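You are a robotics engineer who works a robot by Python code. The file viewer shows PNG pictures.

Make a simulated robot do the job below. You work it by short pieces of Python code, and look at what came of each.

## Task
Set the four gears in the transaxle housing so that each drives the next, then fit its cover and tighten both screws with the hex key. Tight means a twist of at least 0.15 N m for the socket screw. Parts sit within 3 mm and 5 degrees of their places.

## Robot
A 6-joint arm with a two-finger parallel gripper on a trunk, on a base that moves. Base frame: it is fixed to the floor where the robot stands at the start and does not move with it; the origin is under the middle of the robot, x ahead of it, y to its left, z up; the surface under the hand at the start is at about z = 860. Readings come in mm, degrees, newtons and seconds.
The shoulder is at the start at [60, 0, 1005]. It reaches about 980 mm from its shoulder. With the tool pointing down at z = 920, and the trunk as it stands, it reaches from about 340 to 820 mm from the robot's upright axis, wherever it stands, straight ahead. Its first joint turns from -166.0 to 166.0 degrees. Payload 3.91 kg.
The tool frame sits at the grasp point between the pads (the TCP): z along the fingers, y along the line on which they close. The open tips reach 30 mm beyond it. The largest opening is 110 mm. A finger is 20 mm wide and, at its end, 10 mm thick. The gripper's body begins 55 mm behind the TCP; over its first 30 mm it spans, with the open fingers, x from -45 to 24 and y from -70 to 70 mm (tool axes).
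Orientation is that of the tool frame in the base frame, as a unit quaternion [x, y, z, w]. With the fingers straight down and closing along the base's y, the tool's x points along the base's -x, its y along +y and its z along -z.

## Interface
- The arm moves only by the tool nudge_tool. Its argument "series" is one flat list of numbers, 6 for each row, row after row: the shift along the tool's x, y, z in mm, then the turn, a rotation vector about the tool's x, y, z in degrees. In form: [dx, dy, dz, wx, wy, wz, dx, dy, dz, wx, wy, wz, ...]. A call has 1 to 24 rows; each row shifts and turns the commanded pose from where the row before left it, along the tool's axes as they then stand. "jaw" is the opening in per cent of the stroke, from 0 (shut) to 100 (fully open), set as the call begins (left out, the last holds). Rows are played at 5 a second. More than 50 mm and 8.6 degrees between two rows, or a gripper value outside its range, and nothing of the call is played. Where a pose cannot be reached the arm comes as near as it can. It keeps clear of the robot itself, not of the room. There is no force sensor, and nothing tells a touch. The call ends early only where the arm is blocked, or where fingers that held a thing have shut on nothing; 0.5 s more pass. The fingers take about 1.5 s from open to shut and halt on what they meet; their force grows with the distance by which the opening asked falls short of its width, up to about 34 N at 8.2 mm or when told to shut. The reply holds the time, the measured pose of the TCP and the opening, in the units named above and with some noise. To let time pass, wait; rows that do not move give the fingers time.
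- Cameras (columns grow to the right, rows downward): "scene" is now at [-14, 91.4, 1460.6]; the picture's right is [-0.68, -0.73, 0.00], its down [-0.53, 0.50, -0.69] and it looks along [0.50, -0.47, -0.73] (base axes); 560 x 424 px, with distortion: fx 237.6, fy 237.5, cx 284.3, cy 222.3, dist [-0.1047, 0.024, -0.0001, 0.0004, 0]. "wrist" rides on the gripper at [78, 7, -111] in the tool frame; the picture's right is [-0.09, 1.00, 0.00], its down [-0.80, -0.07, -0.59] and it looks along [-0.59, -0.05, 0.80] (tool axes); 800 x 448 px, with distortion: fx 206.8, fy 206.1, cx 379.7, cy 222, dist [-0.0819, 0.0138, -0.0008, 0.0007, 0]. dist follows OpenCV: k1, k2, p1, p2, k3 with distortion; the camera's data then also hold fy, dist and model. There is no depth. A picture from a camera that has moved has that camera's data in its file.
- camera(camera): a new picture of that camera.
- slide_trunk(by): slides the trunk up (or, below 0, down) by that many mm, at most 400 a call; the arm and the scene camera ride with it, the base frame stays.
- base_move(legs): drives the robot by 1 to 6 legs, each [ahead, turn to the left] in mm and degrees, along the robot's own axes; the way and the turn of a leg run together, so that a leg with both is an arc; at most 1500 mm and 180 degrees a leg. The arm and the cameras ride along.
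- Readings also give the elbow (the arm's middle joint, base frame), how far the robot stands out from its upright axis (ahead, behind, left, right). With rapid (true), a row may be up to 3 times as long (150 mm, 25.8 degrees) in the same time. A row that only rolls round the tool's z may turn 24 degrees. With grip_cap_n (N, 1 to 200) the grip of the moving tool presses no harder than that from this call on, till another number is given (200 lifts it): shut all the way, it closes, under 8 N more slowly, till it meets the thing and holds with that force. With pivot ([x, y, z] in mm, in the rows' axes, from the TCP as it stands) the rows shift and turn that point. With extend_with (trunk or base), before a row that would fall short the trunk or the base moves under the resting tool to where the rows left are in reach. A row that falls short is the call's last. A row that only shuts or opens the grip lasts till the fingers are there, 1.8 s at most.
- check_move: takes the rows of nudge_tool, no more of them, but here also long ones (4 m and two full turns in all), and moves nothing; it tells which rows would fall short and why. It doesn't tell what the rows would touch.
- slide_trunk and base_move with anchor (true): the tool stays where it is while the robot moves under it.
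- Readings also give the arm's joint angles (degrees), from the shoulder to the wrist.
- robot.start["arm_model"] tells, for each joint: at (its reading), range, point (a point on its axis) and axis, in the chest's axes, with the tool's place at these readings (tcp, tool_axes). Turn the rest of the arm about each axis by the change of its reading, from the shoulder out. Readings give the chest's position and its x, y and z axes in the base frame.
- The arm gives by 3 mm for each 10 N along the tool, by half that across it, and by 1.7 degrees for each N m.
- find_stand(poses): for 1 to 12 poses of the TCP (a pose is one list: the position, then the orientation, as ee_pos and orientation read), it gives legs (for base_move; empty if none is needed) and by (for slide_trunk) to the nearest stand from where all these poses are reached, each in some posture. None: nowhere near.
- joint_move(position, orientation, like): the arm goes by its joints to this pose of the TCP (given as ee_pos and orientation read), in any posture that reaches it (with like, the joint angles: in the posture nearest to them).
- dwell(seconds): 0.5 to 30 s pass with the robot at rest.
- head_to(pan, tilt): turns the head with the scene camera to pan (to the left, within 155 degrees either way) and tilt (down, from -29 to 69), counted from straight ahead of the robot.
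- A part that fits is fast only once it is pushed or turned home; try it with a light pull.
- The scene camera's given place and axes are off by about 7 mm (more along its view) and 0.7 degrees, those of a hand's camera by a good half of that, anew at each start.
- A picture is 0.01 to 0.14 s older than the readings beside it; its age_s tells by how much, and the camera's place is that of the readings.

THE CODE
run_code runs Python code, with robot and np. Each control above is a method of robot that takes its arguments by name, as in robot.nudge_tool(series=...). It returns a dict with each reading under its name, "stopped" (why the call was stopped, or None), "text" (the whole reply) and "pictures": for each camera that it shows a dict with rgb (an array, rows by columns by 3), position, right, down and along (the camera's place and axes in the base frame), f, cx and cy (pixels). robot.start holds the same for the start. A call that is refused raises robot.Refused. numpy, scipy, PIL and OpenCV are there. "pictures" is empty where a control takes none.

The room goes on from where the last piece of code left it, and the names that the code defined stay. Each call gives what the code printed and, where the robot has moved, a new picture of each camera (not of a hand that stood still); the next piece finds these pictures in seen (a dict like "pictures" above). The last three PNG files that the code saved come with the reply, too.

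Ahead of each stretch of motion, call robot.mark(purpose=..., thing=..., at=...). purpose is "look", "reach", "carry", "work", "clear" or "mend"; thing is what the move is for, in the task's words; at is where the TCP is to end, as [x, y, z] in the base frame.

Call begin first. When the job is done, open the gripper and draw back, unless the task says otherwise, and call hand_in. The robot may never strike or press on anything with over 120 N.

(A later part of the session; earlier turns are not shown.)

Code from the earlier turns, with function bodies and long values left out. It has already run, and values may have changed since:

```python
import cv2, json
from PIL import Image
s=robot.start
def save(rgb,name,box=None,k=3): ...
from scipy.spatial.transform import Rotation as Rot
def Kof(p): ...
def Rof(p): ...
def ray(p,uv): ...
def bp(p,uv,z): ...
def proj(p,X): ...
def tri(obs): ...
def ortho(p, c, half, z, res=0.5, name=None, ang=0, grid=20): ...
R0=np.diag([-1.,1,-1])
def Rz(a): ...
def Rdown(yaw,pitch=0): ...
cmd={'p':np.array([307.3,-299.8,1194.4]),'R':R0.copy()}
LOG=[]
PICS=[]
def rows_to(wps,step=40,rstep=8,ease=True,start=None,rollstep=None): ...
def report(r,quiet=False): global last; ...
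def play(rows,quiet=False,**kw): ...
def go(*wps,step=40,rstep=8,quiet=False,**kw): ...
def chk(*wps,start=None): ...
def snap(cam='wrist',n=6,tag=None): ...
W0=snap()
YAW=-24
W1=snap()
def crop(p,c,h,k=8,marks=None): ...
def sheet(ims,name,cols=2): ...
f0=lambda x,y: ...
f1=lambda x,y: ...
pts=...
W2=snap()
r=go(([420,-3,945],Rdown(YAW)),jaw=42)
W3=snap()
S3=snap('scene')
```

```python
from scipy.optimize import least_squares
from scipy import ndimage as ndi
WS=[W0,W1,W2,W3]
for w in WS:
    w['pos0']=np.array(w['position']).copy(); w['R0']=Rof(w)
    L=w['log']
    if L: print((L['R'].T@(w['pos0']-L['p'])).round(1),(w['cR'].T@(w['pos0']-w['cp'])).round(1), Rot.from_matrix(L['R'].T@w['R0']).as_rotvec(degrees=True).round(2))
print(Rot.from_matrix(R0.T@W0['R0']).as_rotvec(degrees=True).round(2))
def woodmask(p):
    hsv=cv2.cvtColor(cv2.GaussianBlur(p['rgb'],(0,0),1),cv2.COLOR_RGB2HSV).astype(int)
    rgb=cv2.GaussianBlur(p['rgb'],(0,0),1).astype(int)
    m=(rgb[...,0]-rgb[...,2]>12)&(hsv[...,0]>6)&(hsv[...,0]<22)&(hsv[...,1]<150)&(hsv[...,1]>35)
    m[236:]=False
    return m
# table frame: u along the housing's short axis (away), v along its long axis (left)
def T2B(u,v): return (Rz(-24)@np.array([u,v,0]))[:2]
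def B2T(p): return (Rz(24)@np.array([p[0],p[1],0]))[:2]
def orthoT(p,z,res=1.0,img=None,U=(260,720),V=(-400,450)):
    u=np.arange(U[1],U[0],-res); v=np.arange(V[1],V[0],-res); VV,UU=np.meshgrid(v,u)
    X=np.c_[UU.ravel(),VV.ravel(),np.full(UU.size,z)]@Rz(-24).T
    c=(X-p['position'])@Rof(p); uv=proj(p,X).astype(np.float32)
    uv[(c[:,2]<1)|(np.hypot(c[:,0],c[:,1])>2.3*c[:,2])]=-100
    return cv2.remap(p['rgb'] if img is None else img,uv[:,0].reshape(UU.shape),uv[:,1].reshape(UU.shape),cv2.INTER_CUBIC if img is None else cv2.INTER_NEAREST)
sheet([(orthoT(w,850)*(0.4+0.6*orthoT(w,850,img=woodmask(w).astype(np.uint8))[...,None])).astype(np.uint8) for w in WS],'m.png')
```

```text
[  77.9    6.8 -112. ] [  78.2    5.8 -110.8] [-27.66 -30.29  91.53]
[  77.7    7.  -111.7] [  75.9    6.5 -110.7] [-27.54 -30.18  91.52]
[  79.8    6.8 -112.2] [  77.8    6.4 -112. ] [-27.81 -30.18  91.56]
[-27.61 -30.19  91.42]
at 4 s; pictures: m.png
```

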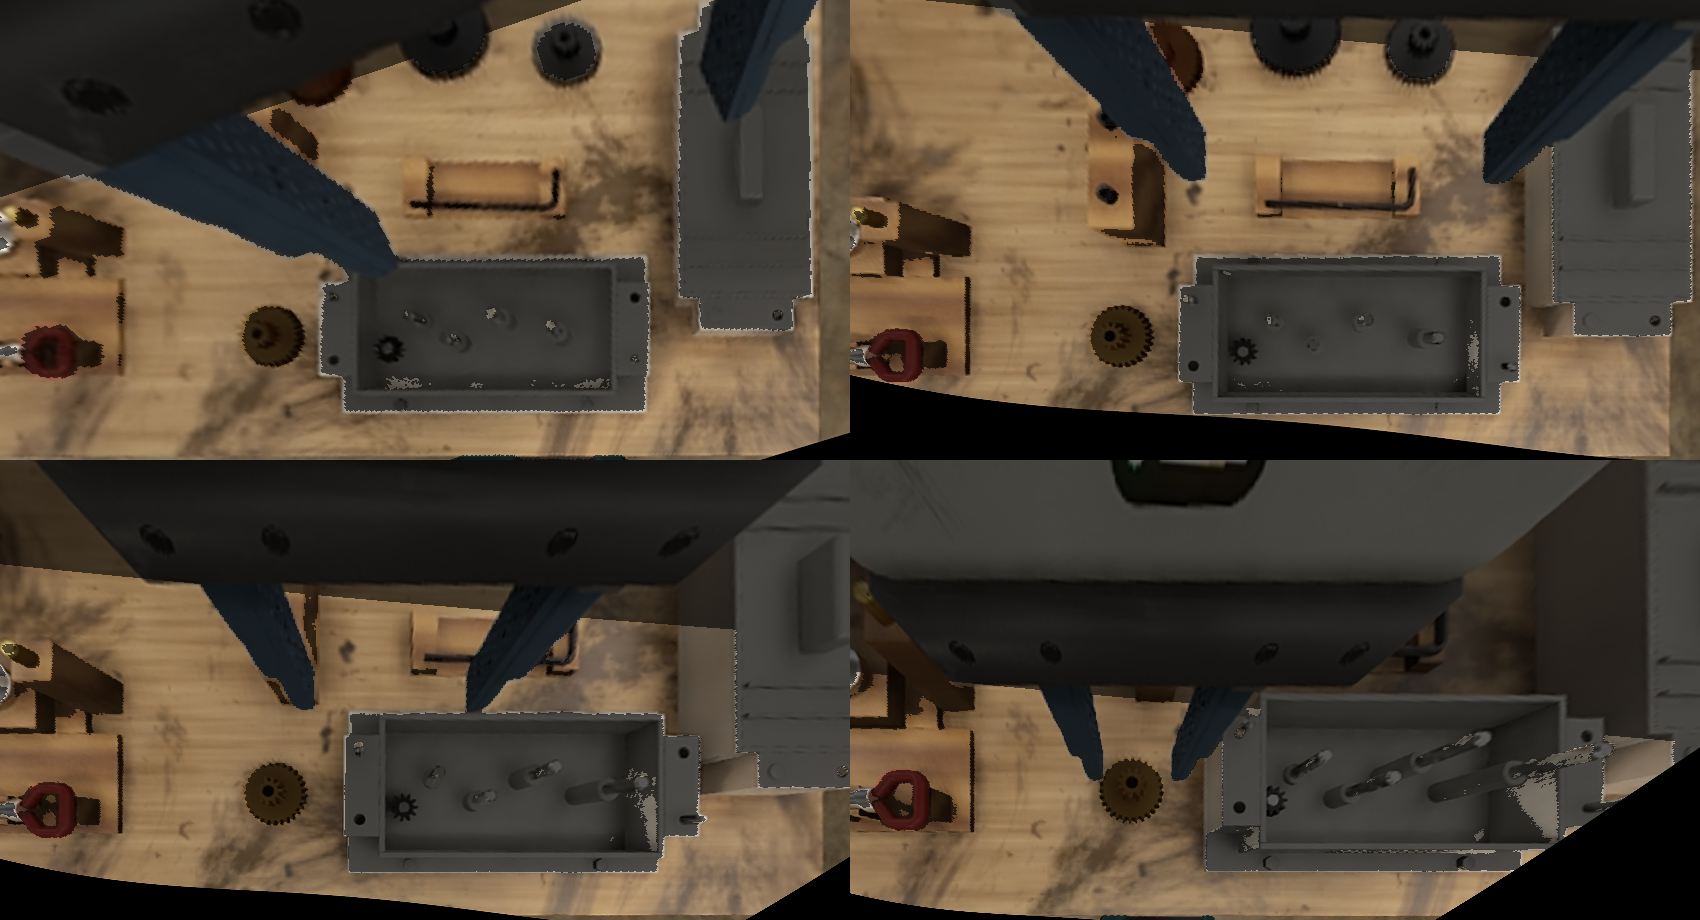

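```python
EXC=[(335,525,310,460),(468,635,125,222),(496,578,-130,54),(304,468,-205,110),(380,720,-400,-222)]
ZT=850.
TC0=np.array([78.,7,-111]); RC0=Rot.from_rotvec([-27.63,-30.21,91.5],degrees=True).as_matrix()
def prep(p,z):
    g=orthoT(p,z,1.0).astype(np.float32).mean(2)
    m=orthoT(p,z,1.0,img=cv2.erode(woodmask(p).astype(np.uint8),np.ones((5,5),np.uint8),borderValue=0)).astype(bool)
    u=720-np.arange(g.shape[0]); v=450-np.arange(g.shape[1]); VV,UU=np.meshgrid(v,u)
    m&=(UU>275)&(UU<705)&(VV>-358)
    for a,b,c,d in p.get('exc',EXC): m&=~((UU>a)&(UU<b)&(VV>c)&(VV<d))
    lg=np.log(g+5); mf=m.astype(np.float32)
    B=lambda x,s:cv2.GaussianBlur(x*mf,(0,0),s)/(cv2.GaussianBlur(mf,(0,0),s)+1e-6)
    return ((B(lg,1.3)-B(lg,6))*mf).astype(np.float32),m
def match(pa,pb,A,Bb,z,h=11,sr=6,stride=14):
    (ga,ma),(gb,mb)=A,Bb; out=[]
    ok=cv2.erode((ma&mb).astype(np.uint8),np.ones((2*h+3,2*h+3),np.uint8),borderValue=0)
    for r in range(h+sr+1,ga.shape[0]-h-sr-1,stride):
        for c in range(h+sr+1,ga.shape[1]-h-sr-1,stride):
            if not ok[r,c]: continue
            t=ga[r-h:r+h+1,c-h:c+h+1]
            if t.std()<0.008: continue
            cc=cv2.matchTemplate(gb[r-h-sr:r+h+sr+1,c-h-sr:c+h+sr+1],t,cv2.TM_CCOEFF_NORMED)
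            i,j=np.unravel_index(cc.argmax(),cc.shape)
            if cc[i,j]<0.85 or min(i,j)<1 or max(i,j)>2*sr-1: continue
            g=np.array([cc[i+1,j]-cc[i-1,j],cc[i,j+1]-cc[i,j-1]])/2
            hxy=(cc[i+1,j+1]+cc[i-1,j-1]-cc[i+1,j-1]-cc[i-1,j+1])/4
            H=-np.array([[cc[i+1,j]+cc[i-1,j]-2*cc[i,j],hxy],[hxy,cc[i,j+1]+cc[i,j-1]-2*cc[i,j]]])
            if np.linalg.eigvalsh(H)[0]<0.008: continue
            d=np.linalg.solve(H,g)
            if abs(d).max()>1: continue
            pk=min(cc[i,j]+g@d/2,0.99); d=d+[i-sr,j-sr]
            Xa=np.r_[T2B(720-r,450-c),z]; Xb=np.r_[T2B(720-r-d[0],450-c-d[1]),z]
            Wt=np.linalg.cholesky(H/(1-pk)*3).T@Rz(24)[:2,:2]
            out.append((proj(pa,Xa),proj(pb,Xb),Wt))
    return out
def nrm(p,uv):
    n=cv2.undistortPointsIter(np.array(uv,float).reshape(-1,1,2),Kof(p),np.array(p['dist']),None,None,(3,100,1e-9)).reshape(-1,2); return np.c_[n,np.ones(len(n))]
def setpose(p,o,R): p['position']=o.copy(); p['right'],p['down'],p['along']=R[:,0].copy(),R[:,1].copy(),R[:,2].copy()
rv2=lambda v:Rot.from_rotvec(v,degrees=True).as_matrix()
def toolprior(w):
    Rt=[w['R0']@RC0.T]; pt=[w['pos0']-Rt[0]@TC0]
    if w['log']: Rt.append(w['log']['R']); pt.append(w['log']['p'])
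    return np.mean(pt,0),Rot.from_matrix(np.array(Rt)).mean().as_matrix()
W0['log']=dict(p=np.array(s['ee_pos']),R=R0.copy(),o=109.9)
MOUNT=np.zeros(6)
def bundle(WS,M,tracks={},extra=None,verbose=True):
    global ZT,MOUNT
    pri=[toolprior(w) for w in WS]; n=len(WS)
    MM={k:(nrm(WS[0],[m[0] for m in v]),nrm(WS[0],[m[1] for m in v]),np.array([m[2] for m in v])) for k,v in M.items() if len(v)}
    TR={k:[(i,nrm(WS[0],uv)[0]) for i,uv in v] for k,v in tracks.items()}
    def poses(x):
        out=[]
        for i,(p,R) in enumerate(pri):
            d=x[7+6*i:13+6*i]; Rt=rv2(d[3:])@R; pt=p+d[:3]
            out.append((pt+Rt@(TC0+x[:3]),Rt@rv2(x[3:6])@RC0,pt,Rt))
        return out
    def f(x):
        P=poses(x); z=x[6]; res=[x[:3]/3,x[3:6]/0.4,(x[7:].reshape(-1,6)/[.45,.45,.45,.06,.06,.06]).ravel()]
        for (a,b),(na,nb,Wt) in MM.items():
            da=na@P[a][1].T; db=nb@P[b][1].T
            Xa=P[a][0]+da*((z-P[a][0][2])/da[:,2])[:,None]; Xb=P[b][0]+db*((z-P[b][0][2])/db[:,2])[:,None]
            e=np.einsum('nij,nj->ni',Wt,(Xa-Xb)[:,:2]); q=np.linalg.norm(e,axis=1)[:,None]
            res.append((0.5*e*np.sqrt(np.log1p(q*q/2)/(q*q/2+1e-12))).ravel())
        for k,v in TR.items():
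            A=np.zeros((3,3));b=np.zeros(3)
            for i,nn in v:
                d=P[i][1]@nn; d/=np.linalg.norm(d); Q=(np.eye(3)-np.outer(d,d))/(P[i][0][2]-880)**2; A+=Q;b+=Q@P[i][0]
            X=np.linalg.solve(A,b)
            for i,nn in v:
                c=P[i][1].T@(X-P[i][0]); res.append((c[:2]/c[2]-nn[:2])*206/0.25)
        if extra: res.append(extra(x,P))
        return np.concatenate(res)
    x0=np.r_[MOUNT,ZT,np.zeros(6*n)]
    so=least_squares(f,x0); x=so.x; sd=np.sqrt(np.diag(np.linalg.inv(so.jac.T@so.jac)))
    MOUNT=x[:6].copy(); ZT=x[6]
    for w,P in zip(WS,poses(x)): setpose(w,P[0],P[1]); w['tp'],w['tR']=P[2],P[3]
    if verbose:
        print('mount',x[:6].round(2),'sd',sd[:7].round(2),'zt',round(ZT,2),'rms',np.sqrt(np.mean(so.fun**2)).round(2),len(so.fun))
        for i,w in enumerate(WS): print(i,x[7+6*i:13+6*i].round(2),'tool-cmd',(w['tp']-w['cp']).round(2),Rot.from_matrix(w['tR']@w['cR'].T).as_rotvec(degrees=True).round(2))
f2=lambda x,y:(150+(x+.5)/4-.5,(y+.5)/4-.5); f3=lambda x,y:(100+(x+.5)/4-.5,(y+.5)/4-.5)
def blob(p,uv,rad,dark=True):
    g=p['rgb'].astype(float).mean(2); uv=np.array(uv,float)
    for it in range(4):
        x0,y0=int(round(uv[0])),int(round(uv[1])); R=int(rad+3)
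        yy,xx=np.mgrid[y0-R:y0+R+1,x0-R:x0+R+1]; sub=g[yy,xx]*(1 if dark else -1); rr=np.hypot(xx-uv[0],yy-uv[1])
        bg=np.median(sub[(rr>rad)&(rr<rad+1.3)]); lo=sub[rr<rad].min()
        w=np.clip(((bg-sub)/(bg-lo)-0.15)/0.6,0,1)*(rr<rad+0.5); uv=np.array([(w*xx).sum(),(w*yy).sum()])/w.sum()
    return uv
TRK={'holeA':[(0,blob(W0,f0(1002,462),3.3)),(1,blob(W1,f1(1100,109),5.5)),(2,blob(W2,f2(983,356),6.3)),(3,blob(W3,f3(715,653),7))],
'holeB':[(0,blob(W0,f0(442,378),3.6)),(1,blob(W1,f1(288,394),4.5)),(2,blob(W2,f2(124,684),4.8))],
'brass':[(0,blob(W0,f0(1078,550),2.6)),(1,blob(W1,f1(1316,198),5)),(2,blob(W2,f2(1289,438),5.5)),(3,blob(W3,f3(1130,704),6.5))]}
for it in range(2):
    PR=[prep(w,ZT) for w in WS]
    M={(a,b):match(WS[a],WS[b],PR[a],PR[b],ZT) for a in range(4) for b in range(a+1,4)}
    print({k:len(v) for k,v in M.items()})
    bundle(WS,M,TRK)
for k,v in TRK.items(): 
    X,e=tri([(WS[i],uv) for i,uv in v]); print(k,X.round(2),np.ravel(e))
```

```text
{(0, 1): 159, (0, 2): 124, (0, 3): 75, (1, 2): 172, (1, 3): 34, (2, 3): 80}
mount [-3.82 -0.17  0.04  0.28 -0.13 -0.01] sd [1.62 1.76 3.   0.05 0.06 0.15 3.06] zt 858.62 rms 0.27 1340
0 [ 0.05  0.2  -0.16  0.09 -0.   -0.03] tool-cmd [-0.01  0.28 -0.73] [0.07 0.01 0.01]
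1 [ 0.15 -0.34  0.08 -0.03 -0.02  0.02] tool-cmd [-0.72 -1.31 -0.69] [-0.03  0.06 -0.02]
2 [-0.28  0.2   0.53 -0.04  0.03  0.01] tool-cmd [ 0.98 -1.05 -0.3 ] [-0.01  0.18 -0.01]
3 [ 0.07 -0.06 -0.45 -0.01  0.03 -0.  ] tool-cmd [ 0.44 -1.24 -0.2 ] [-0.15  0.23 -0.03]
{(0, 1): 157, (0, 2): 126, (0, 3): 86, (1, 2): 169, (1, 3): 48, (2, 3): 71}
mount [-3.66 -0.02  0.05  0.28 -0.13 -0.01] sd [1.61 1.75 3.   0.05 0.06 0.15 3.06] zt 858.66 rms 0.24 1366
0 [ 0.04  0.19 -0.14  0.09 -0.01 -0.03] tool-cmd [-0.02  0.27 -0.7 ] [ 0.08 -0.    0.01]
1 [ 0.15 -0.3   0.11 -0.04 -0.02  0.02] tool-cmd [-0.73 -1.27 -0.67] [-0.04  0.07 -0.02]
2 [-0.26  0.21  0.53 -0.04  0.04  0.01] tool-cmd [ 1.   -1.04 -0.3 ] [-0.01  0.19 -0.02]
3 [ 0.07 -0.11 -0.49 -0.01  0.03 -0.  ] tool-cmd [ 0.44 -1.28 -0.24] [-0.14  0.23 -0.03]
holeA [366.28 -68.04 898.46] [-0.1 -0.   0.  -0.   0.1 -0.  -0.1  0.1]
holeB [ 307.57 -336.6   898.4 ] [ 0. -0. -0.  0. -0. -0.]
brass [423.14  -4.01 882.14] [ 0.  -0.   0.   0.1  0.  -0.  -0.1 -0. ]
at 4 s; pictures: none, as the robot has not moved
```

```python
def toolcam(w=None):
    p=dict(W0 if w is None else w); setpose(p,TC0+MOUNT[:3],rv2(MOUNT[3:])@RC0); return p
ims=[]
for w in (W1,W2,W3):
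    tc=toolcam(w); o=w['log']['o']/2
    for sg in (-1,1):
        mk=proj(tc,[[x,sg*(o+t),z] for x in(-10,0,10) for t,z in((0,30),(10,30),(0,0))])
        c=proj(tc,[0,sg*(o+3),20])
        q=dict(w); q['rgb']=(255*(w['rgb']/255)**0.7).astype(np.uint8)
        ims.append(crop(q,c,22,12,mk))
sheet([ims[i] for i in (0,2,4,1,3,5)],'f.png',3)
```

```text
at 4 s; pictures: f.png
```

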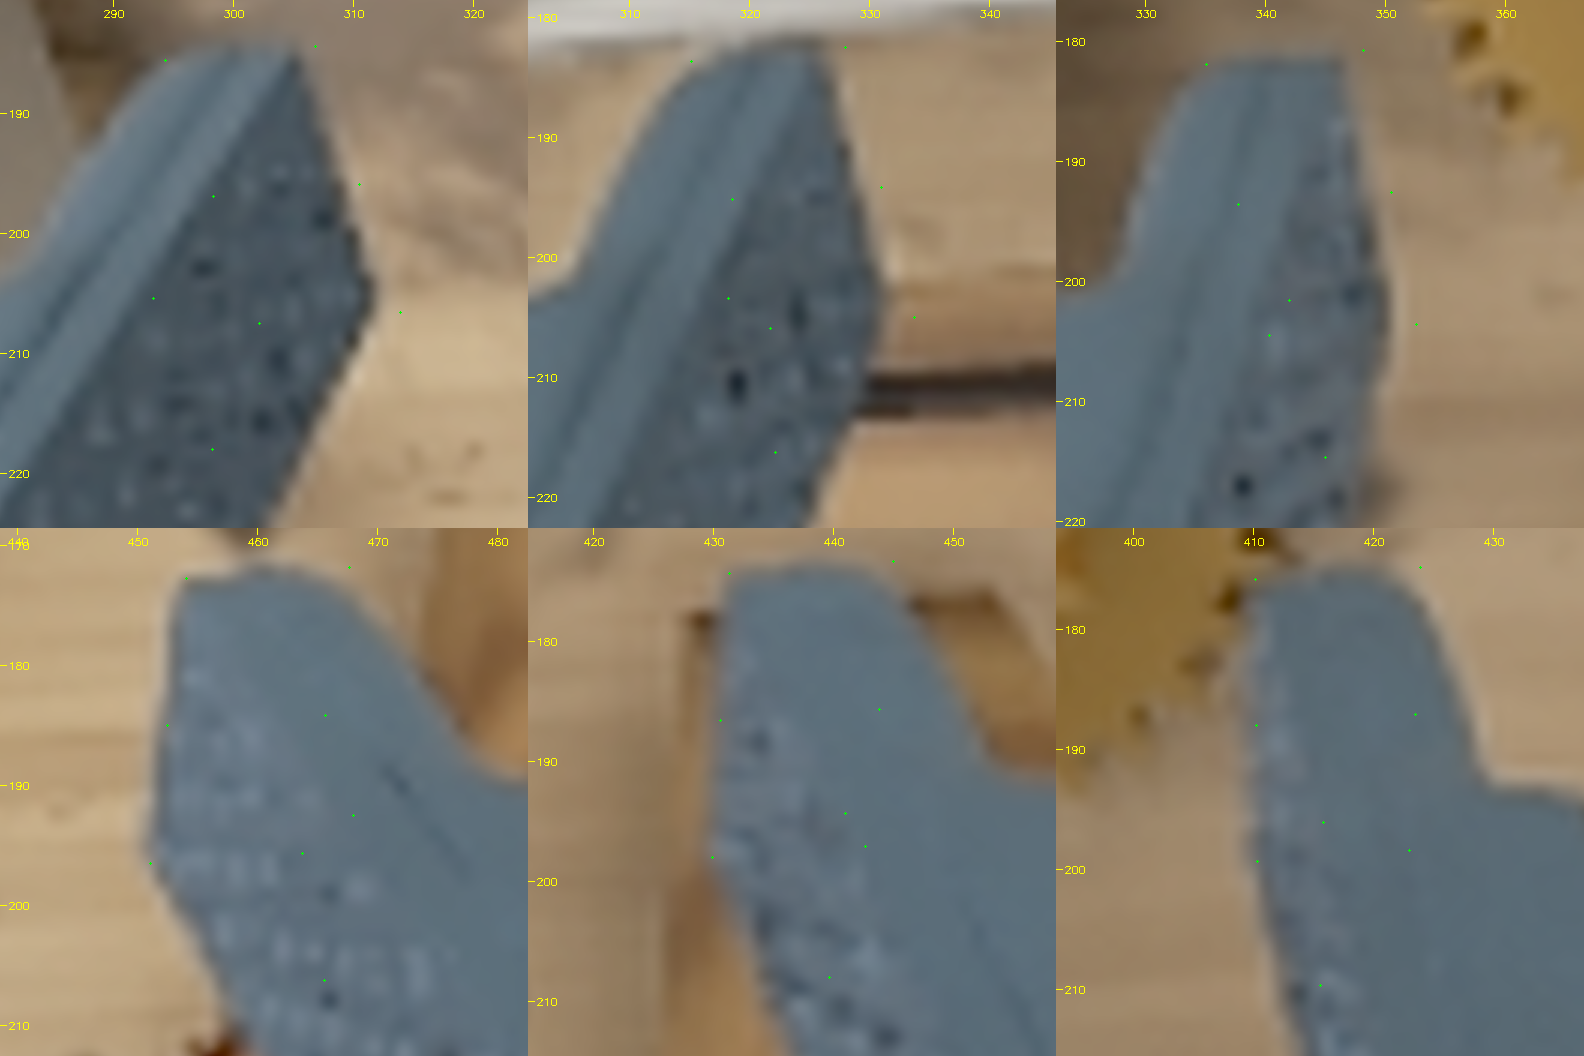

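```python
FC=[([9.7,-54.95,30],(305.3,184.4)),([-9.7,-54.95,30],(312.2,205.8)),([9.7,54.95,30],(453.0,172.7)),([-9.7,54.95,30],(450.3,196.0)),
([9.7,-38.35,30],(326.2,182.2)),([-9.7,-38.35,30],(331.7,204.3)),([9.7,38.35,30],(430.5,174.4)),([-9.7,38.35,30],(429.2,197.5)),([9.7,-22.95,30],(346.5,181.5)),([9.7,22.95,30],(408.7,176.5))]
FX=np.array([a for a,b in FC]); FN=nrm(W0,[b for a,b in FC])
def fing(x,P):
    c=(FX-TC0-x[:3])@(rv2(x[3:6])@RC0); return ((c[:,:2]/c[:,2:]-FN[:,:2])*206/0.8).ravel()
bundle(WS,M,TRK,fing)
for k,v in TRK.items(): 
    X,e=tri([(WS[i],uv) for i,uv in v]); print(k,X.round(2),np.ravel(e))
P4={'pin':[(0,f0(908,446)),(1,f1(955,168)),(2,f2(835,418)),(3,f3(611,693))],
'p1':[(2,f2(742,552)),(3,f3(519,842))],'p2':[(1,f1(757,205)),(2,f2(568,491)),(3,f3(296,801))],'p3':[(1,f1(620,300)),(2,f2(417,607)),(3,f3(160,916))],'p4':[(1,f1(425,270)),(2,f2(175,592))],'dowA':[(1,f1(1086,319)),(2,f2(996,603)),(3,f3(783,907))]}
for k,v in P4.items(): 
    X,e=tri([(WS[i],uv) for i,uv in v]); print(k,X.round(2),np.ravel(e))
sheet([ortho(W3,(423,-4),36,882,0.12,grid=10),ortho(W3,(423,-4),36,868,0.12,grid=10),ortho(W2,(423,-4),36,868,0.12,grid=10),ortho(W2,(360,-105),36,878,0.12,grid=10)],'g.png')
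```

```text
mount [-4.3   1.    0.89  0.29 -0.14  0.02] sd [0.36 0.28 0.6  0.05 0.06 0.11 0.75] zt 857.91 rms 0.24 1386
0 [ 0.18  0.05 -0.16  0.09 -0.02 -0.03] tool-cmd [ 0.12  0.13 -0.72] [ 0.08 -0.01  0.01]
1 [ 0.04 -0.21  0.1  -0.03 -0.02  0.01] tool-cmd [-0.84 -1.18 -0.68] [-0.03  0.07 -0.02]
2 [-0.3   0.26  0.53 -0.04  0.04  0.01] tool-cmd [ 0.95 -0.99 -0.3 ] [-0.01  0.2  -0.02]
3 [ 0.08 -0.1  -0.47 -0.01  0.03 -0.  ] tool-cmd [ 0.45 -1.28 -0.22] [-0.14  0.23 -0.03]
holeA [367.24 -67.37 897.7 ] [-0.1 -0.   0.  -0.   0.1 -0.  -0.1  0.1]
holeB [ 308.4  -335.83  897.64] [ 0. -0. -0.  0. -0. -0.]
brass [424.13  -3.39 881.39] [ 0.  -0.   0.   0.1  0.  -0.  -0.1 -0. ]
pin [ 362.34 -107.71  879.24] [ 0.1  0.3 -0.3  0.2 -0.  -0.1 -0.2 -0.6]
p1 [ 376.66 -143.97  897.79] [-0. -0.  0.  0.]
p2 [ 341.4  -169.1   909.35] [ 0.1  0.2 -0.1 -0.3  0.   0. ]
p3 [ 342.5  -216.51  921.52] [-0.1 -0.1 -0.2 -0.3  0.5  0.4]
p4 [ 308.28 -258.72  933.71] [ 0.1  0.2 -0.2 -0.2]
dowA [418.26 -90.66 908.45] [ 0.4  0.3 -0.5 -0.2 -0.  -0.3]
at 4 s; pictures: g.png
```

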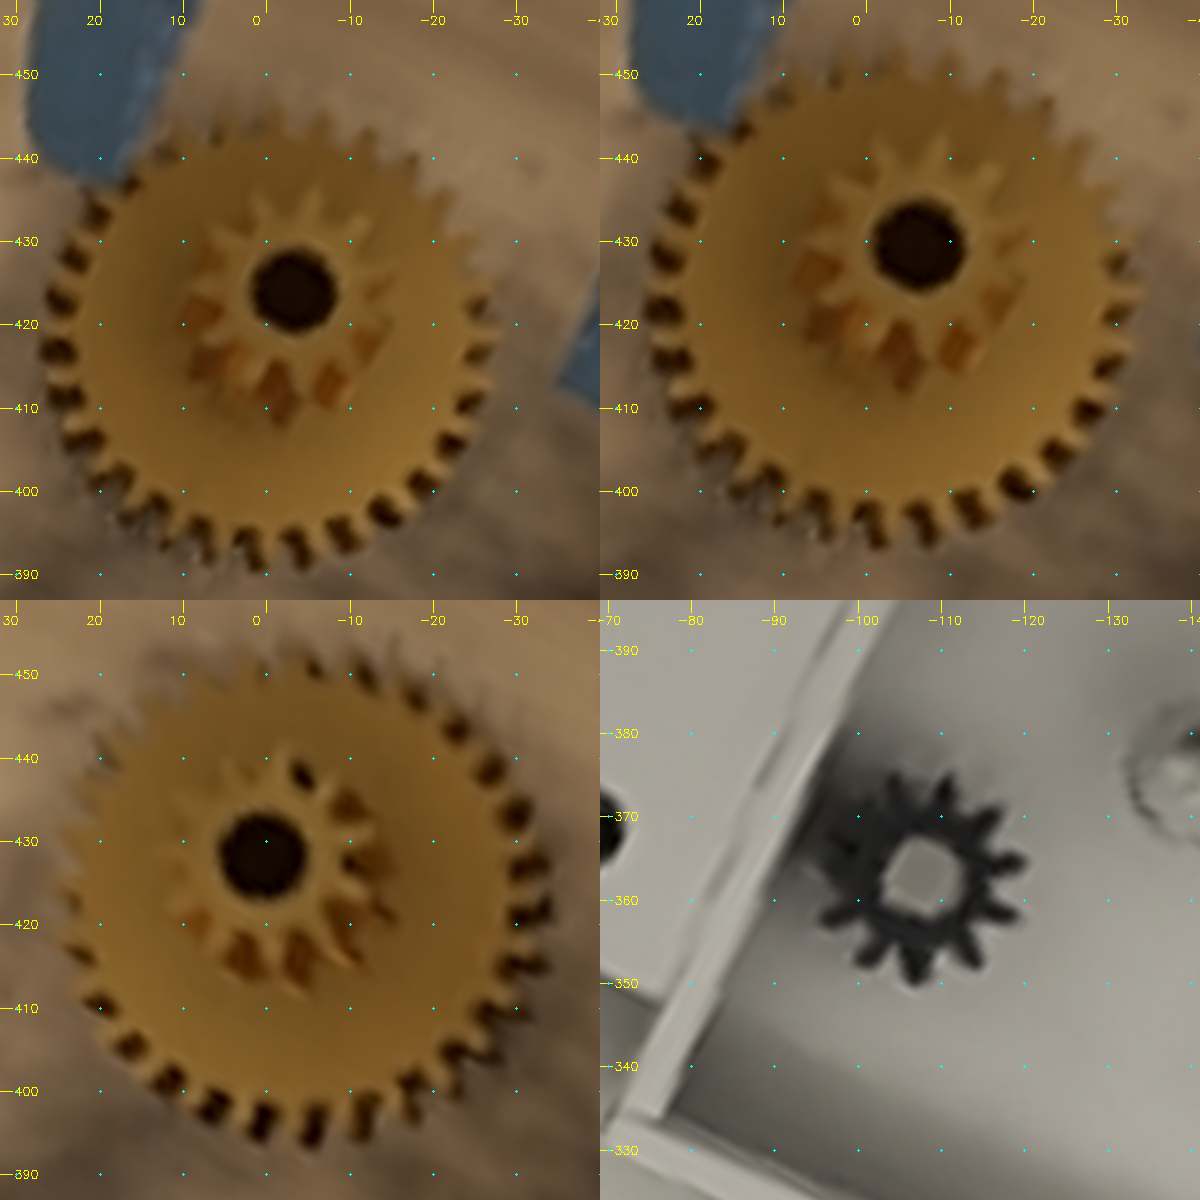

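```python
def circ(c,r,z,n=40): 
    a=np.linspace(0,2*np.pi,n,endpoint=False); return np.c_[c[0]+r*np.cos(a),c[1]+r*np.sin(a),np.full(n,z)]
def samp(p,X,ch=None):
    uv=proj(p,X); g=p['rgb'].astype(float).mean(2) if ch is None else ch(p['rgb'].astype(float))
    return ndi.map_coordinates(g,[uv[:,1],uv[:,0]],order=3)
def teeth(p,c,r,z,Ns,sign=1,ch=None,sector=None):
    n=720; a=np.linspace(0,2*np.pi,n,endpoint=False); v=samp(p,circ(c,r,z,n),ch)*sign
    v=v-ndi.gaussian_filter1d(v,720/np.mean(Ns)/2,mode='wrap')
    if sector is not None: v=v*np.exp(-0.5*(((np.degrees(a)-sector[0]+180)%360-180)/sector[1])**2)
    o=[]
    for N in Ns:
        F=(v*np.exp(1j*N*a)).mean(); o.append((N,round(abs(F),2),round(np.degrees(np.angle(F))/N%(360/N),2)))
    return sorted(o,key=lambda t:-t[1])[:2]
G1=np.array([424.13,-3.39]); PIN=np.array([362.34,-107.71])
for w in (W1,W2,W3):
    print([teeth(w,G1,27.5,z,range(25,32))[0] for z in (865,867,869,871)],teeth(w,G1,11,881.4,range(9,14)))
for w in (W1,W2): print([teeth(w,PIN,11.5,z,range(9,14),-1)[0] for z in (872,874,876,878)])
POST=[np.array(x) for x in ([376.66,-143.97],[341.4,-169.1],[342.5,-216.5],[308.3,-258.7])]
def postmarks(w):
    return proj(w,np.vstack([np.vstack([circ(c,8.5,864,30),circ(c,8.5,868+12*i,30),circ(c,5,894+12*i,16),circ(c,3,898+12*i,10)]) for i,c in enumerate(POST)]))
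sheet([crop(w,proj(w,np.r_[POST[i],882+8*i]),24,11,postmarks(w)) for w in (W2,W3) for i in range(3)],'p.png',3)
```

```text
[(27, np.float64(13.55), np.float64(3.52)), (27, np.float64(11.65), np.float64(3.71)), (28, np.float64(11.27), np.float64(12.32)), (29, np.float64(9.6), np.float64(7.98))] [(11, np.float64(10.46), np.float64(21.39)), (10, np.float64(5.28), np.float64(33.9))]
[(27, np.float64(12.71), np.float64(4.16)), (27, np.float64(10.68), np.float64(4.35)), (28, np.float64(10.6), np.float64(12.15)), (29, np.float64(8.97), np.float64(6.89))] [(11, np.float64(9.42), np.float64(21.81)), (10, np.float64(4.55), np.float64(34.82))]
[(27, np.float64(11.51), np.float64(6.79)), (27, np.float64(10.07), np.float64(6.65)), (28, np.float64(9.83), np.float64(12.04)), (29, np.float64(10.22), np.float64(4.52))] [(11, np.float64(5.96), np.float64(21.24)), (10, np.float64(2.03), np.float64(8.81))]
[(10, np.float64(12.16), np.float64(30.55)), (11, np.float64(13.38), np.float64(15.92)), (11, np.float64(16.04), np.float64(16.26)), (11, np.float64(16.93), np.float64(16.53))]
[(11, np.float64(17.2), np.float64(17.6)), (11, np.float64(17.81), np.float64(17.14)), (11, np.float64(17.69), np.float64(16.68)), (11, np.float64(16.76), np.float64(16.19))]
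at 4 s; pictures: p.png
```

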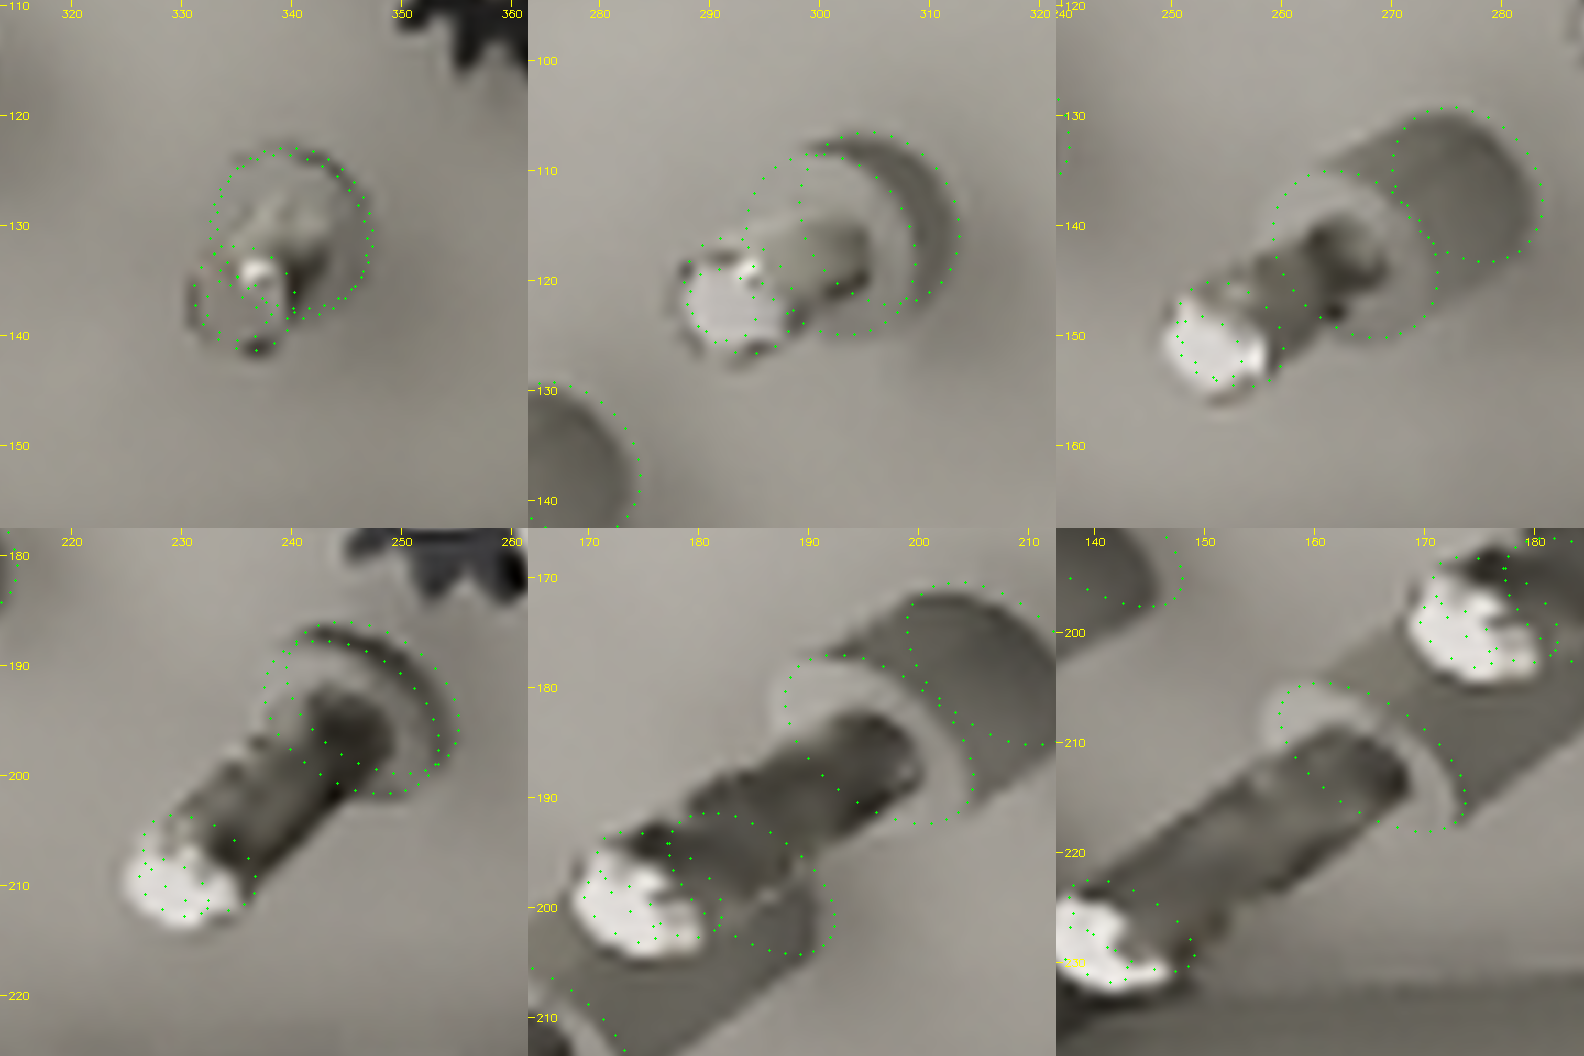

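```python
PR=[prep(w,ZT) for w in WS]
LM={}
def localize(w,refs=None,add=True,lms=None,verbose=True):
    if 'pos0' not in w: w['pos0']=np.array(w['position']).copy(); w['R0']=Rof(w)
    p,R=toolprior(w); tc=TC0+MOUNT[:3]; Rc=rv2(MOUNT[3:])@RC0
    def pose(d):
        Rt=rv2(d[3:])@R; pt=p+d[:3]; return pt+Rt@tc,Rt@Rc,pt,Rt
    d=np.zeros(6); setpose(w,*pose(d)[:2])
    refs=[i for i in range(len(WS)) if WS[i] is not w] if refs is None else refs
    for it in range(2):
        A=prep(w,ZT); ms={i:match(WS[i],w,PR[i],A,ZT,sr=4) for i in refs}
        nm=sum(len(v) for v in ms.values())
        if nm:
            X=np.vstack([bp(WS[i],[m[0] for m in v],ZT).reshape(-1,3) for i,v in ms.items() if v]); nb=nrm(w,[m[1] for v in ms.values() for m in v]); Wt=np.array([m[2] for v in ms.values() for m in v])
        k=1/np.sqrt(max(1,nm/max(1,max(len(v) for v in ms.values()))))
        def f(d):
            o,Rr,_,_=pose(d); res=[d/[.45,.45,.45,.06,.06,.06]]
            if nm:
                db=nb@Rr.T; Xb=o+db*((ZT-o[2])/db[:,2])[:,None]
                e=np.einsum('nij,nj->ni',Wt,(X-Xb)[:,:2]); q=np.linalg.norm(e,axis=1)[:,None]
                res.append((k*e*np.sqrt(np.log1p(q*q/2)/(q*q/2+1e-12))).ravel())
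            for Xl,uv in (lms or []):
                c=Rr.T@(Xl-o); res.append((c[:2]/c[2]-nrm(w,uv)[0,:2])*206/0.25)
            return np.concatenate(res)
        so=least_squares(f,d); d=so.x; setpose(w,*pose(d)[:2])
    w['tp'],w['tR']=pose(d)[2:]; sd=np.sqrt(np.diag(np.linalg.inv(so.jac.T@so.jac)))
    if verbose: print('loc n',nm,'tool',w['tp'].round(2),'tool-cmd',(w['tp']-w['cp']).round(2),Rot.from_matrix(w['tR']@w['cR'].T).as_rotvec(degrees=True).round(2),'d',d.round(2),'sd',sd[:3].round(2))
    if add:
        for i,v in ms.items(): M[(i,len(WS))]=v
        WS.append(w); PR.append(prep(w,ZT))
    return w
def look(add=False,**k): return localize(snap(),add=add,**k)
robot.mark(purpose='reach',thing='first gear',at=[424,-3,901])
r=go(([423.9,-2.6,910],Rdown(-19.4),20),([423.9,-2.6,901.3],None,9))
W4=look(True)
tc=toolcam(W4)
print('gear in tool',(W4['tR'].T@(np.r_[G1,881.4]-W4['tp'])).round(2))
uv=blob(W4,proj(W4,np.r_[G1,881.4]),8.5); print(bp(W4,uv,881.4).round(2))
sheet([crop(W4,uv,60,8,proj(W4,circ(G1,5.4,881.4)))],'c.png',1)
```

```text
t 5.3 cmd [423.9  -2.6 901.3] err [-0.7  0.  -0.3] rot [-0.06  0.36 -0.05] open 45.9 q [0.5, 12.3, 0.0, 132.7, -0.2, 35.3, 19.0] 
loc n 275 tool [424.08  -4.05 901.5 ] tool-cmd [ 0.18 -1.45  0.2 ] [-0.07  0.32  0.01] d [ 0.37 -1.01  0.83  0.01 -0.02  0.02] sd [0.06 0.05 0.11]
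gear in tool [ 0.08  0.7  20.1 ]
[424.16  -3.39 881.4 ]
at 5 s; pictures: scene, wrist, c.png
```

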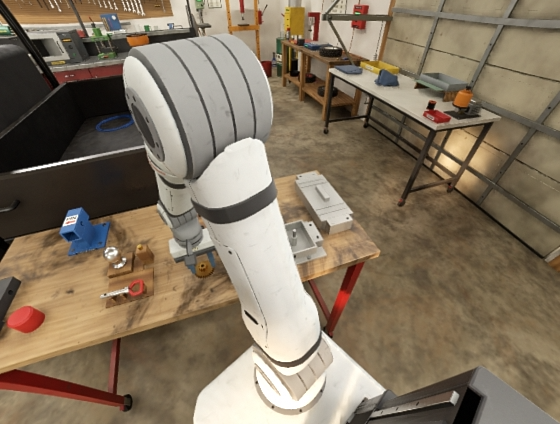

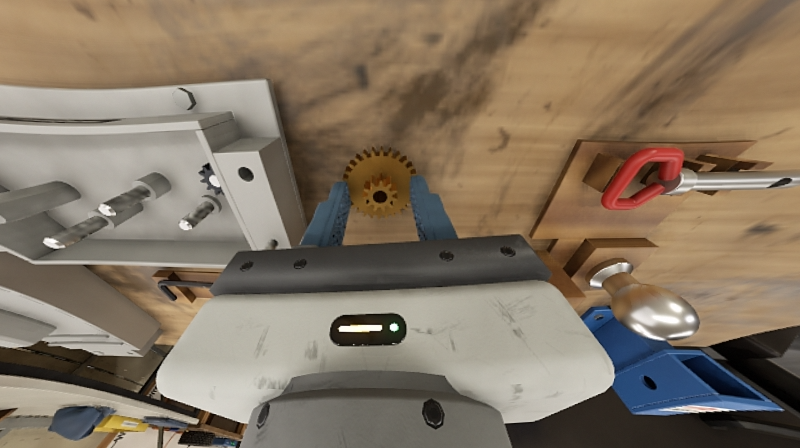

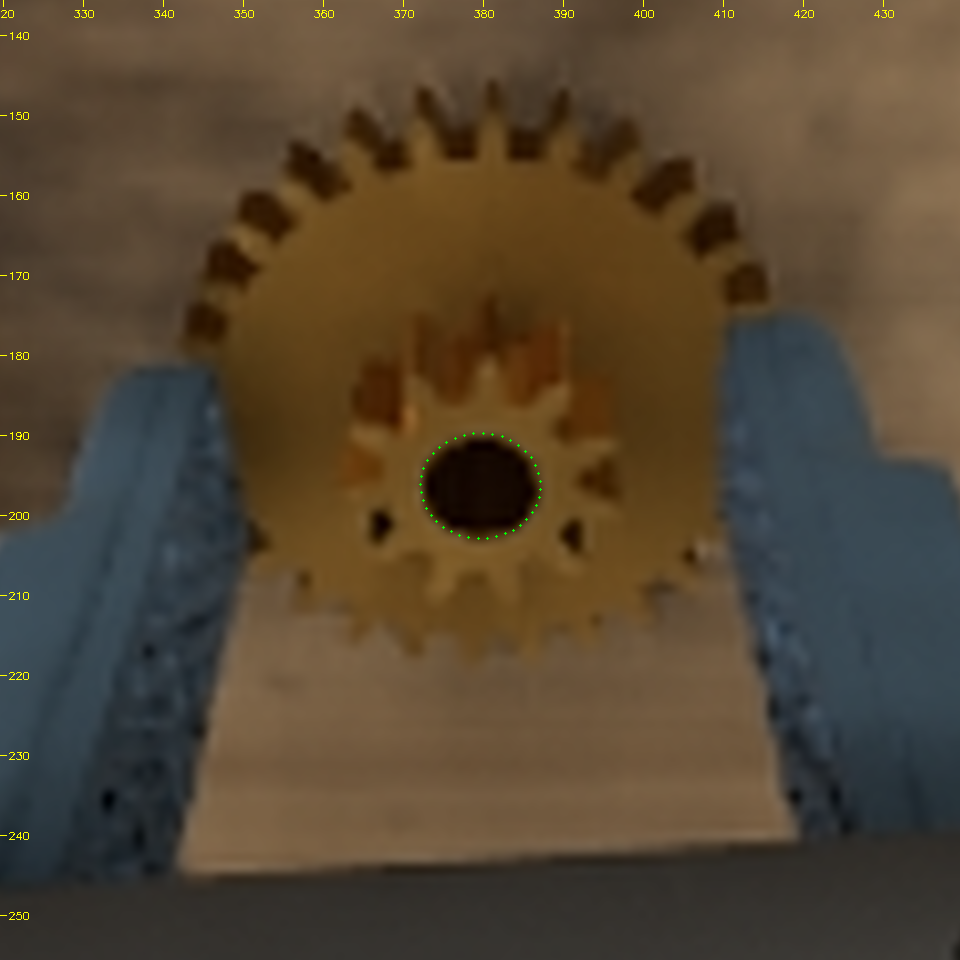

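```python
def grip(jaw,cap=None):
    kw={} if cap is None else {'grip_cap_n':cap}
    r=robot.nudge_tool(series=[0]*6,jaw=jaw,**kw); report(r); return r
def arc(target,R,zc,n=None,step=35,rstep=8,lift=None):
    # smooth lift - cross - lower path as waypoints
    p0=cmd['p'].copy(); p1=np.array(target,float); Ra=cmd['R']; rv=Rot.from_matrix(Ra.T@R).as_rotvec(degrees=True)
    h=p1[:2]-p0[:2]; L=np.linalg.norm(h); u=np.r_[h/L,0]
    r0=max(0,min(20,zc-p0[2],L/2)); r1=max(0,min(20,zc-p1[2],L/2)); ez=np.array([0,0,1.])
    A=np.r_[p0[:2],zc]; B=np.r_[p1[:2],zc]; t=np.linspace(0,1,12)[:,None]
    bez=lambda a,b,c:(1-t)**2*a+2*t*(1-t)*b+t*t*c
    P=np.vstack([p0,bez(A-ez*r0,A,A+u*r0),bez(B-u*r1,B,B-ez*r1),p1]); S=np.r_[0,np.cumsum(np.linalg.norm(np.diff(P,axis=0),axis=1)+1e-9)]
    sa,sb=S[1]*0.7,S[-2]+0.3*(S[-1]-S[-2])
    for n in range(3,80):
        q=np.linspace(0,1,n+1); e=(0.45*q+0.55*(3*q*q-2*q**3))*S[-1]; fr=np.clip((e-sa)/(sb-sa),0,1)
        if np.diff(e).max()<=step and np.diff(fr).max()*np.linalg.norm(rv)<=rstep: break
    return [(np.array([np.interp(x,S,P[:,k]) for k in range(3)]),Ra@rv2(rv*g),50) for x,g in zip(e[1:],fr[1:])]
r=grip(0,22)
w=look(); uv=blob(w,proj(w,np.r_[G1,881.4]),8.5); print(uv,bp(w,uv,881.4).round(2))
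if 20<r['opening']<28:
    robot.mark(purpose='carry',thing='first gear',at=[376.7,-144,911])
    r=go(*arc([376.7,-144.0,945],Rdown(-24.05),974))
    w=look()
    uv=blob(w,uv,8.5); zt=w['tp'][2]-20.1; c=bp(w,uv,zt); print(uv,c.round(2),'post',POST[0])
    print(teeth(w,c,27.5,zt-12.4,[28],sector=(156,35)),teeth(w,c,11,zt,[11]))
    sheet([crop(w,uv,70,7,proj(w,circ(c,5.4,zt)))],'c.png',1)
```

```text
t 6.8 cmd [423.9  -2.6 901.3] err [-0.6  0.  -0.7] rot [ 0.32 -0.17  0.06] open 24.6 q [0.7, 12.2, 0.0, 132.9, 0.5, 34.8, 18.3] 
loc n 378 tool [424.14  -4.09 901.08] tool-cmd [ 0.24 -1.49 -0.22] [ 0.29 -0.1   0.  ] d [ 0.59 -0.83  0.22 -0.01  0.02 -0.04] sd [0.05 0.04 0.1 ]
[378.79624993 196.82659407] [424.22  -3.87 881.4 ]
t 9.1 cmd [ 376.7 -144.   945. ] err [ 0.3 -0.7 -0.3] rot [ 0.2  -0.16  0.15] open 24.6 q [24.6, 5.1, 0.0, 133.0, 0.2, 41.8, -1.0] 
loc n 442 tool [ 376.79 -144.71  944.59] tool-cmd [ 0.09 -0.71 -0.41] [ 0.15 -0.13  0.29] d [ 0.31  0.07 -0.09 -0.04  0.03  0.07] sd [0.06 0.09 0.03]
[378.72819519 196.75246707] [ 377.03 -144.67  924.49] post [ 376.66 -143.97]
[(28, np.float64(0.99), np.float64(9.14))] [(11, np.float64(4.77), np.float64(17.11))]
at 9 s; pictures: scene, wrist, c.png
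```

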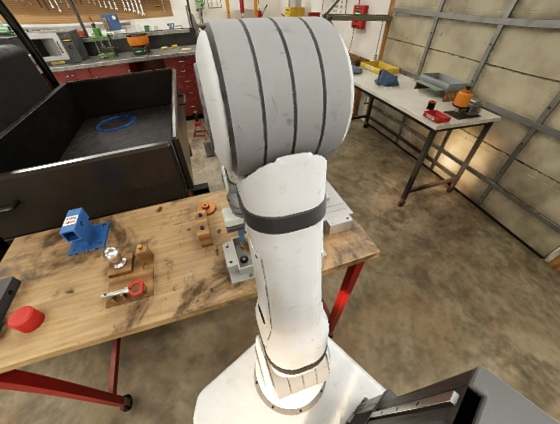

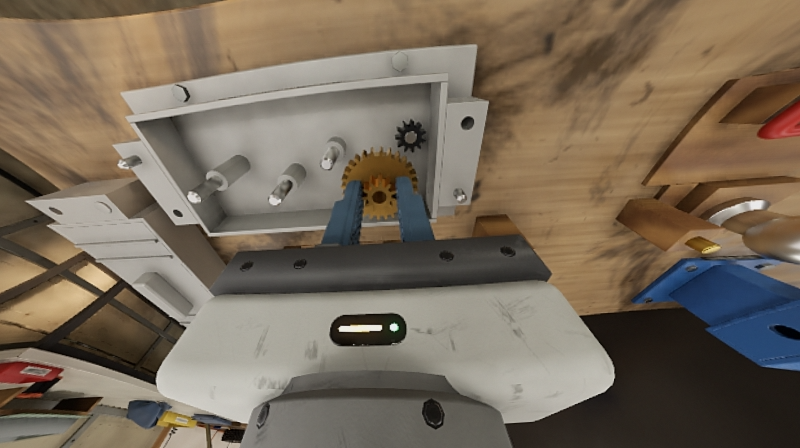

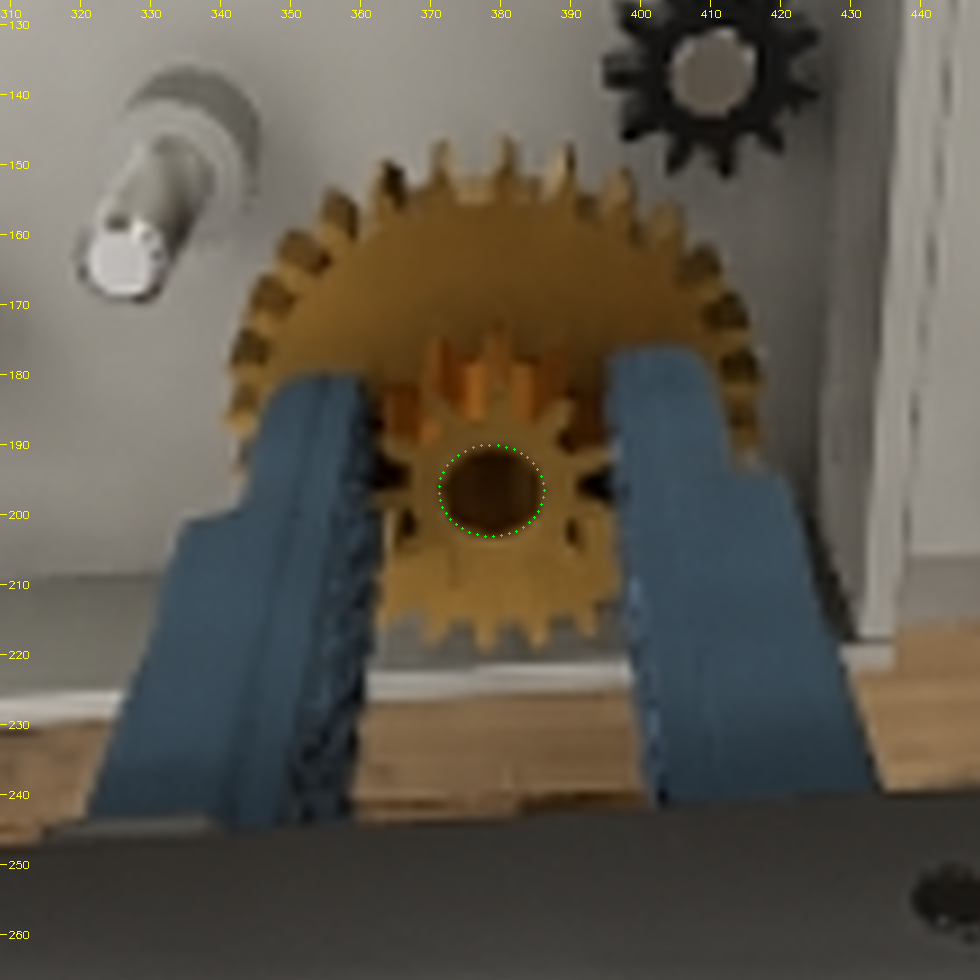

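```python
UV=uv.copy()
def held(w,dz=20.1,rad=8.5,ref=None):
    uv=blob(w,UV,rad); zt=w['tp'][2]-dz; c=bp(w,uv,zt); print('hole uv',uv.round(2),'shift',(uv-UV).round(2),'centre',c.round(2),'' if ref is None else 'off %s'%((c[:2]-ref).round(2))); return uv,c
r=go(([376.4,-143.3,941],None,5),([376.4,-143.3,923],None,6))
w=look(); uv,c=held(w,ref=POST[0])
if abs(uv-UV).max()<0.8 and w['tp'][2]-cmd['p'][2]<0.8:
    r=go(([376.4,-143.3,916],None,4))
    w=look(); uv,c=held(w,ref=POST[0])
sheet([crop(w,uv-[0,20],60,8)],'c.png',1)
```

```text
t 10.3 cmd [ 376.4 -143.3  923. ] err [-0.6  0.8  0.3] rot [ 0.04 -0.36  0.28] open 24.6 q [24.5, 7.4, 0.0, 134.6, 0.2, 37.7, -0.8] 
loc n 343 tool [ 376.28 -143.88  923.04] tool-cmd [-0.12 -0.58  0.04] [ 0.01 -0.29  0.28] d [ 0.58 -0.34  0.04  0.02  0.04 -0.04] sd [0.07 0.11 0.05]
hole uv [378.77 196.7 ] shift [ 0.04 -0.05] centre [ 376.54 -143.85  902.94] off [-0.12  0.12]
t 11.1 cmd [ 376.4 -143.3  916. ] err [ 0.3  0.  -0.7] rot [ 0.06 -0.25  0.28] open 24.6 q [24.5, 8.4, 0.0, 135.0, 0.2, 36.4, -0.8] 
loc n 306 tool [ 376.4  -143.99  915.52] tool-cmd [-0.   -0.69 -0.48] [ 0.06 -0.2   0.29] d [ 0.03 -0.45 -0.01 -0.01 -0.03  0.  ] sd [0.1  0.12 0.09]
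hole uv [380.21 194.53] shift [ 1.48 -2.22] centre [ 375.57 -142.17  895.42] off [-1.09  1.8 ]
at 11 s; pictures: scene, wrist, c.png
```

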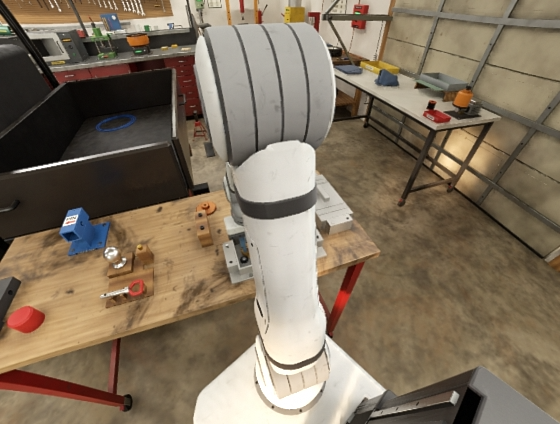

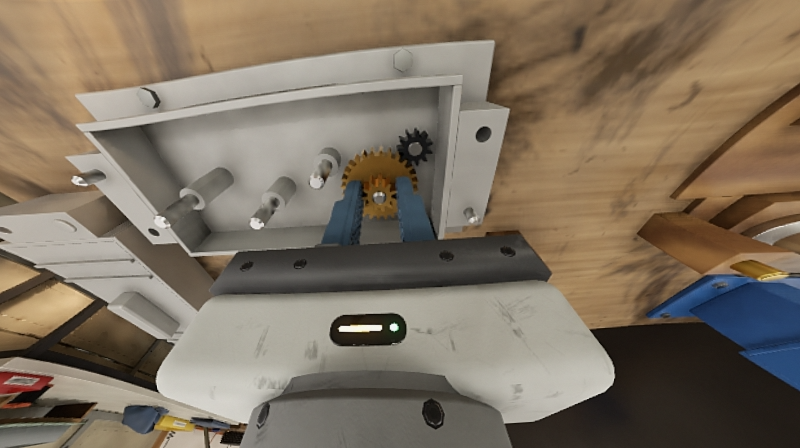

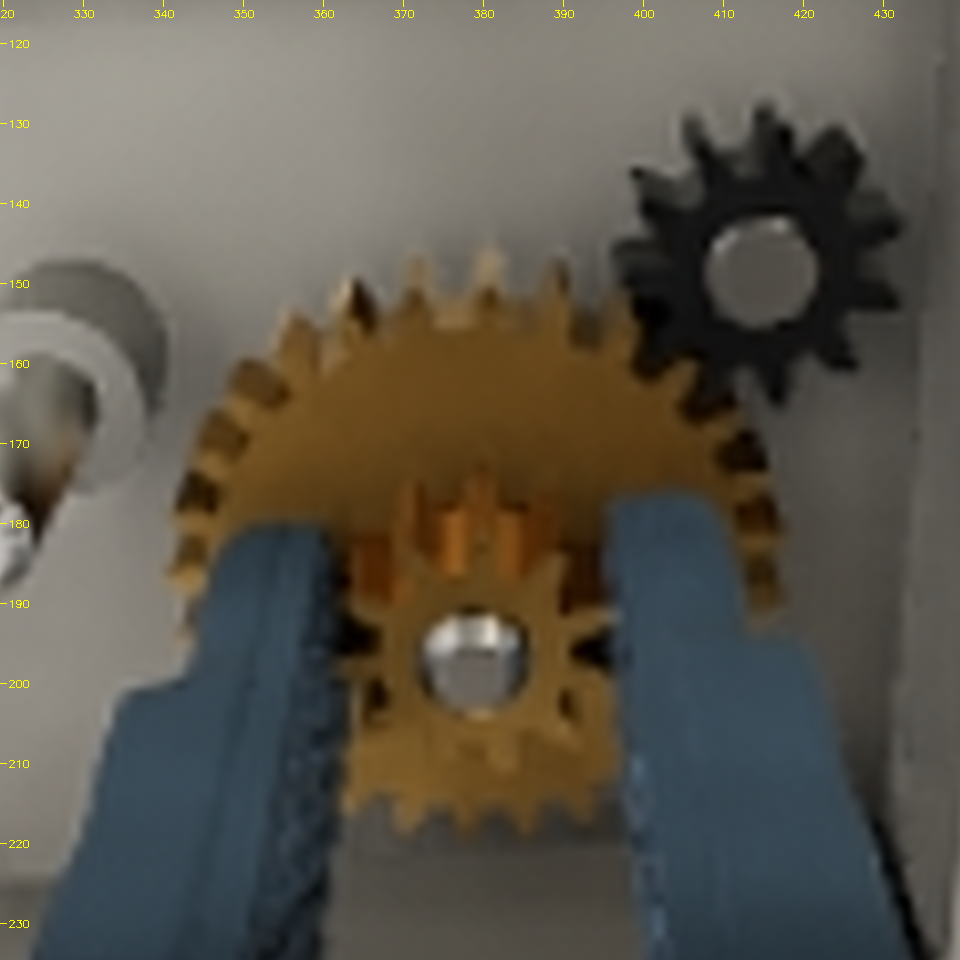

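```python
wa=w
r=go(([376.4,-143.3,909.8],None,3.2))
w=look()
sheet([crop(wa,UV-[0,20],50,8),crop(w,UV-[0,20],50,8)],'c.png',2)
```

```text
t 11.8 cmd [ 376.4 -143.3  909.8] err [-0.1 -0.5  2.9] rot [ 0.18 -0.27  0.28] open 24.6 q [24.6, 8.9, 0.0, 135.0, 0.4, 35.9, -1.1] 
loc n 289 tool [ 376.36 -144.03  912.67] tool-cmd [-0.04 -0.73  2.87] [ 0.12 -0.2   0.25] d [ 0.15 -0.01  0.17 -0.    0.03 -0.02] sd [0.11 0.14 0.15]
at 12 s; pictures: scene, wrist, c.png
```

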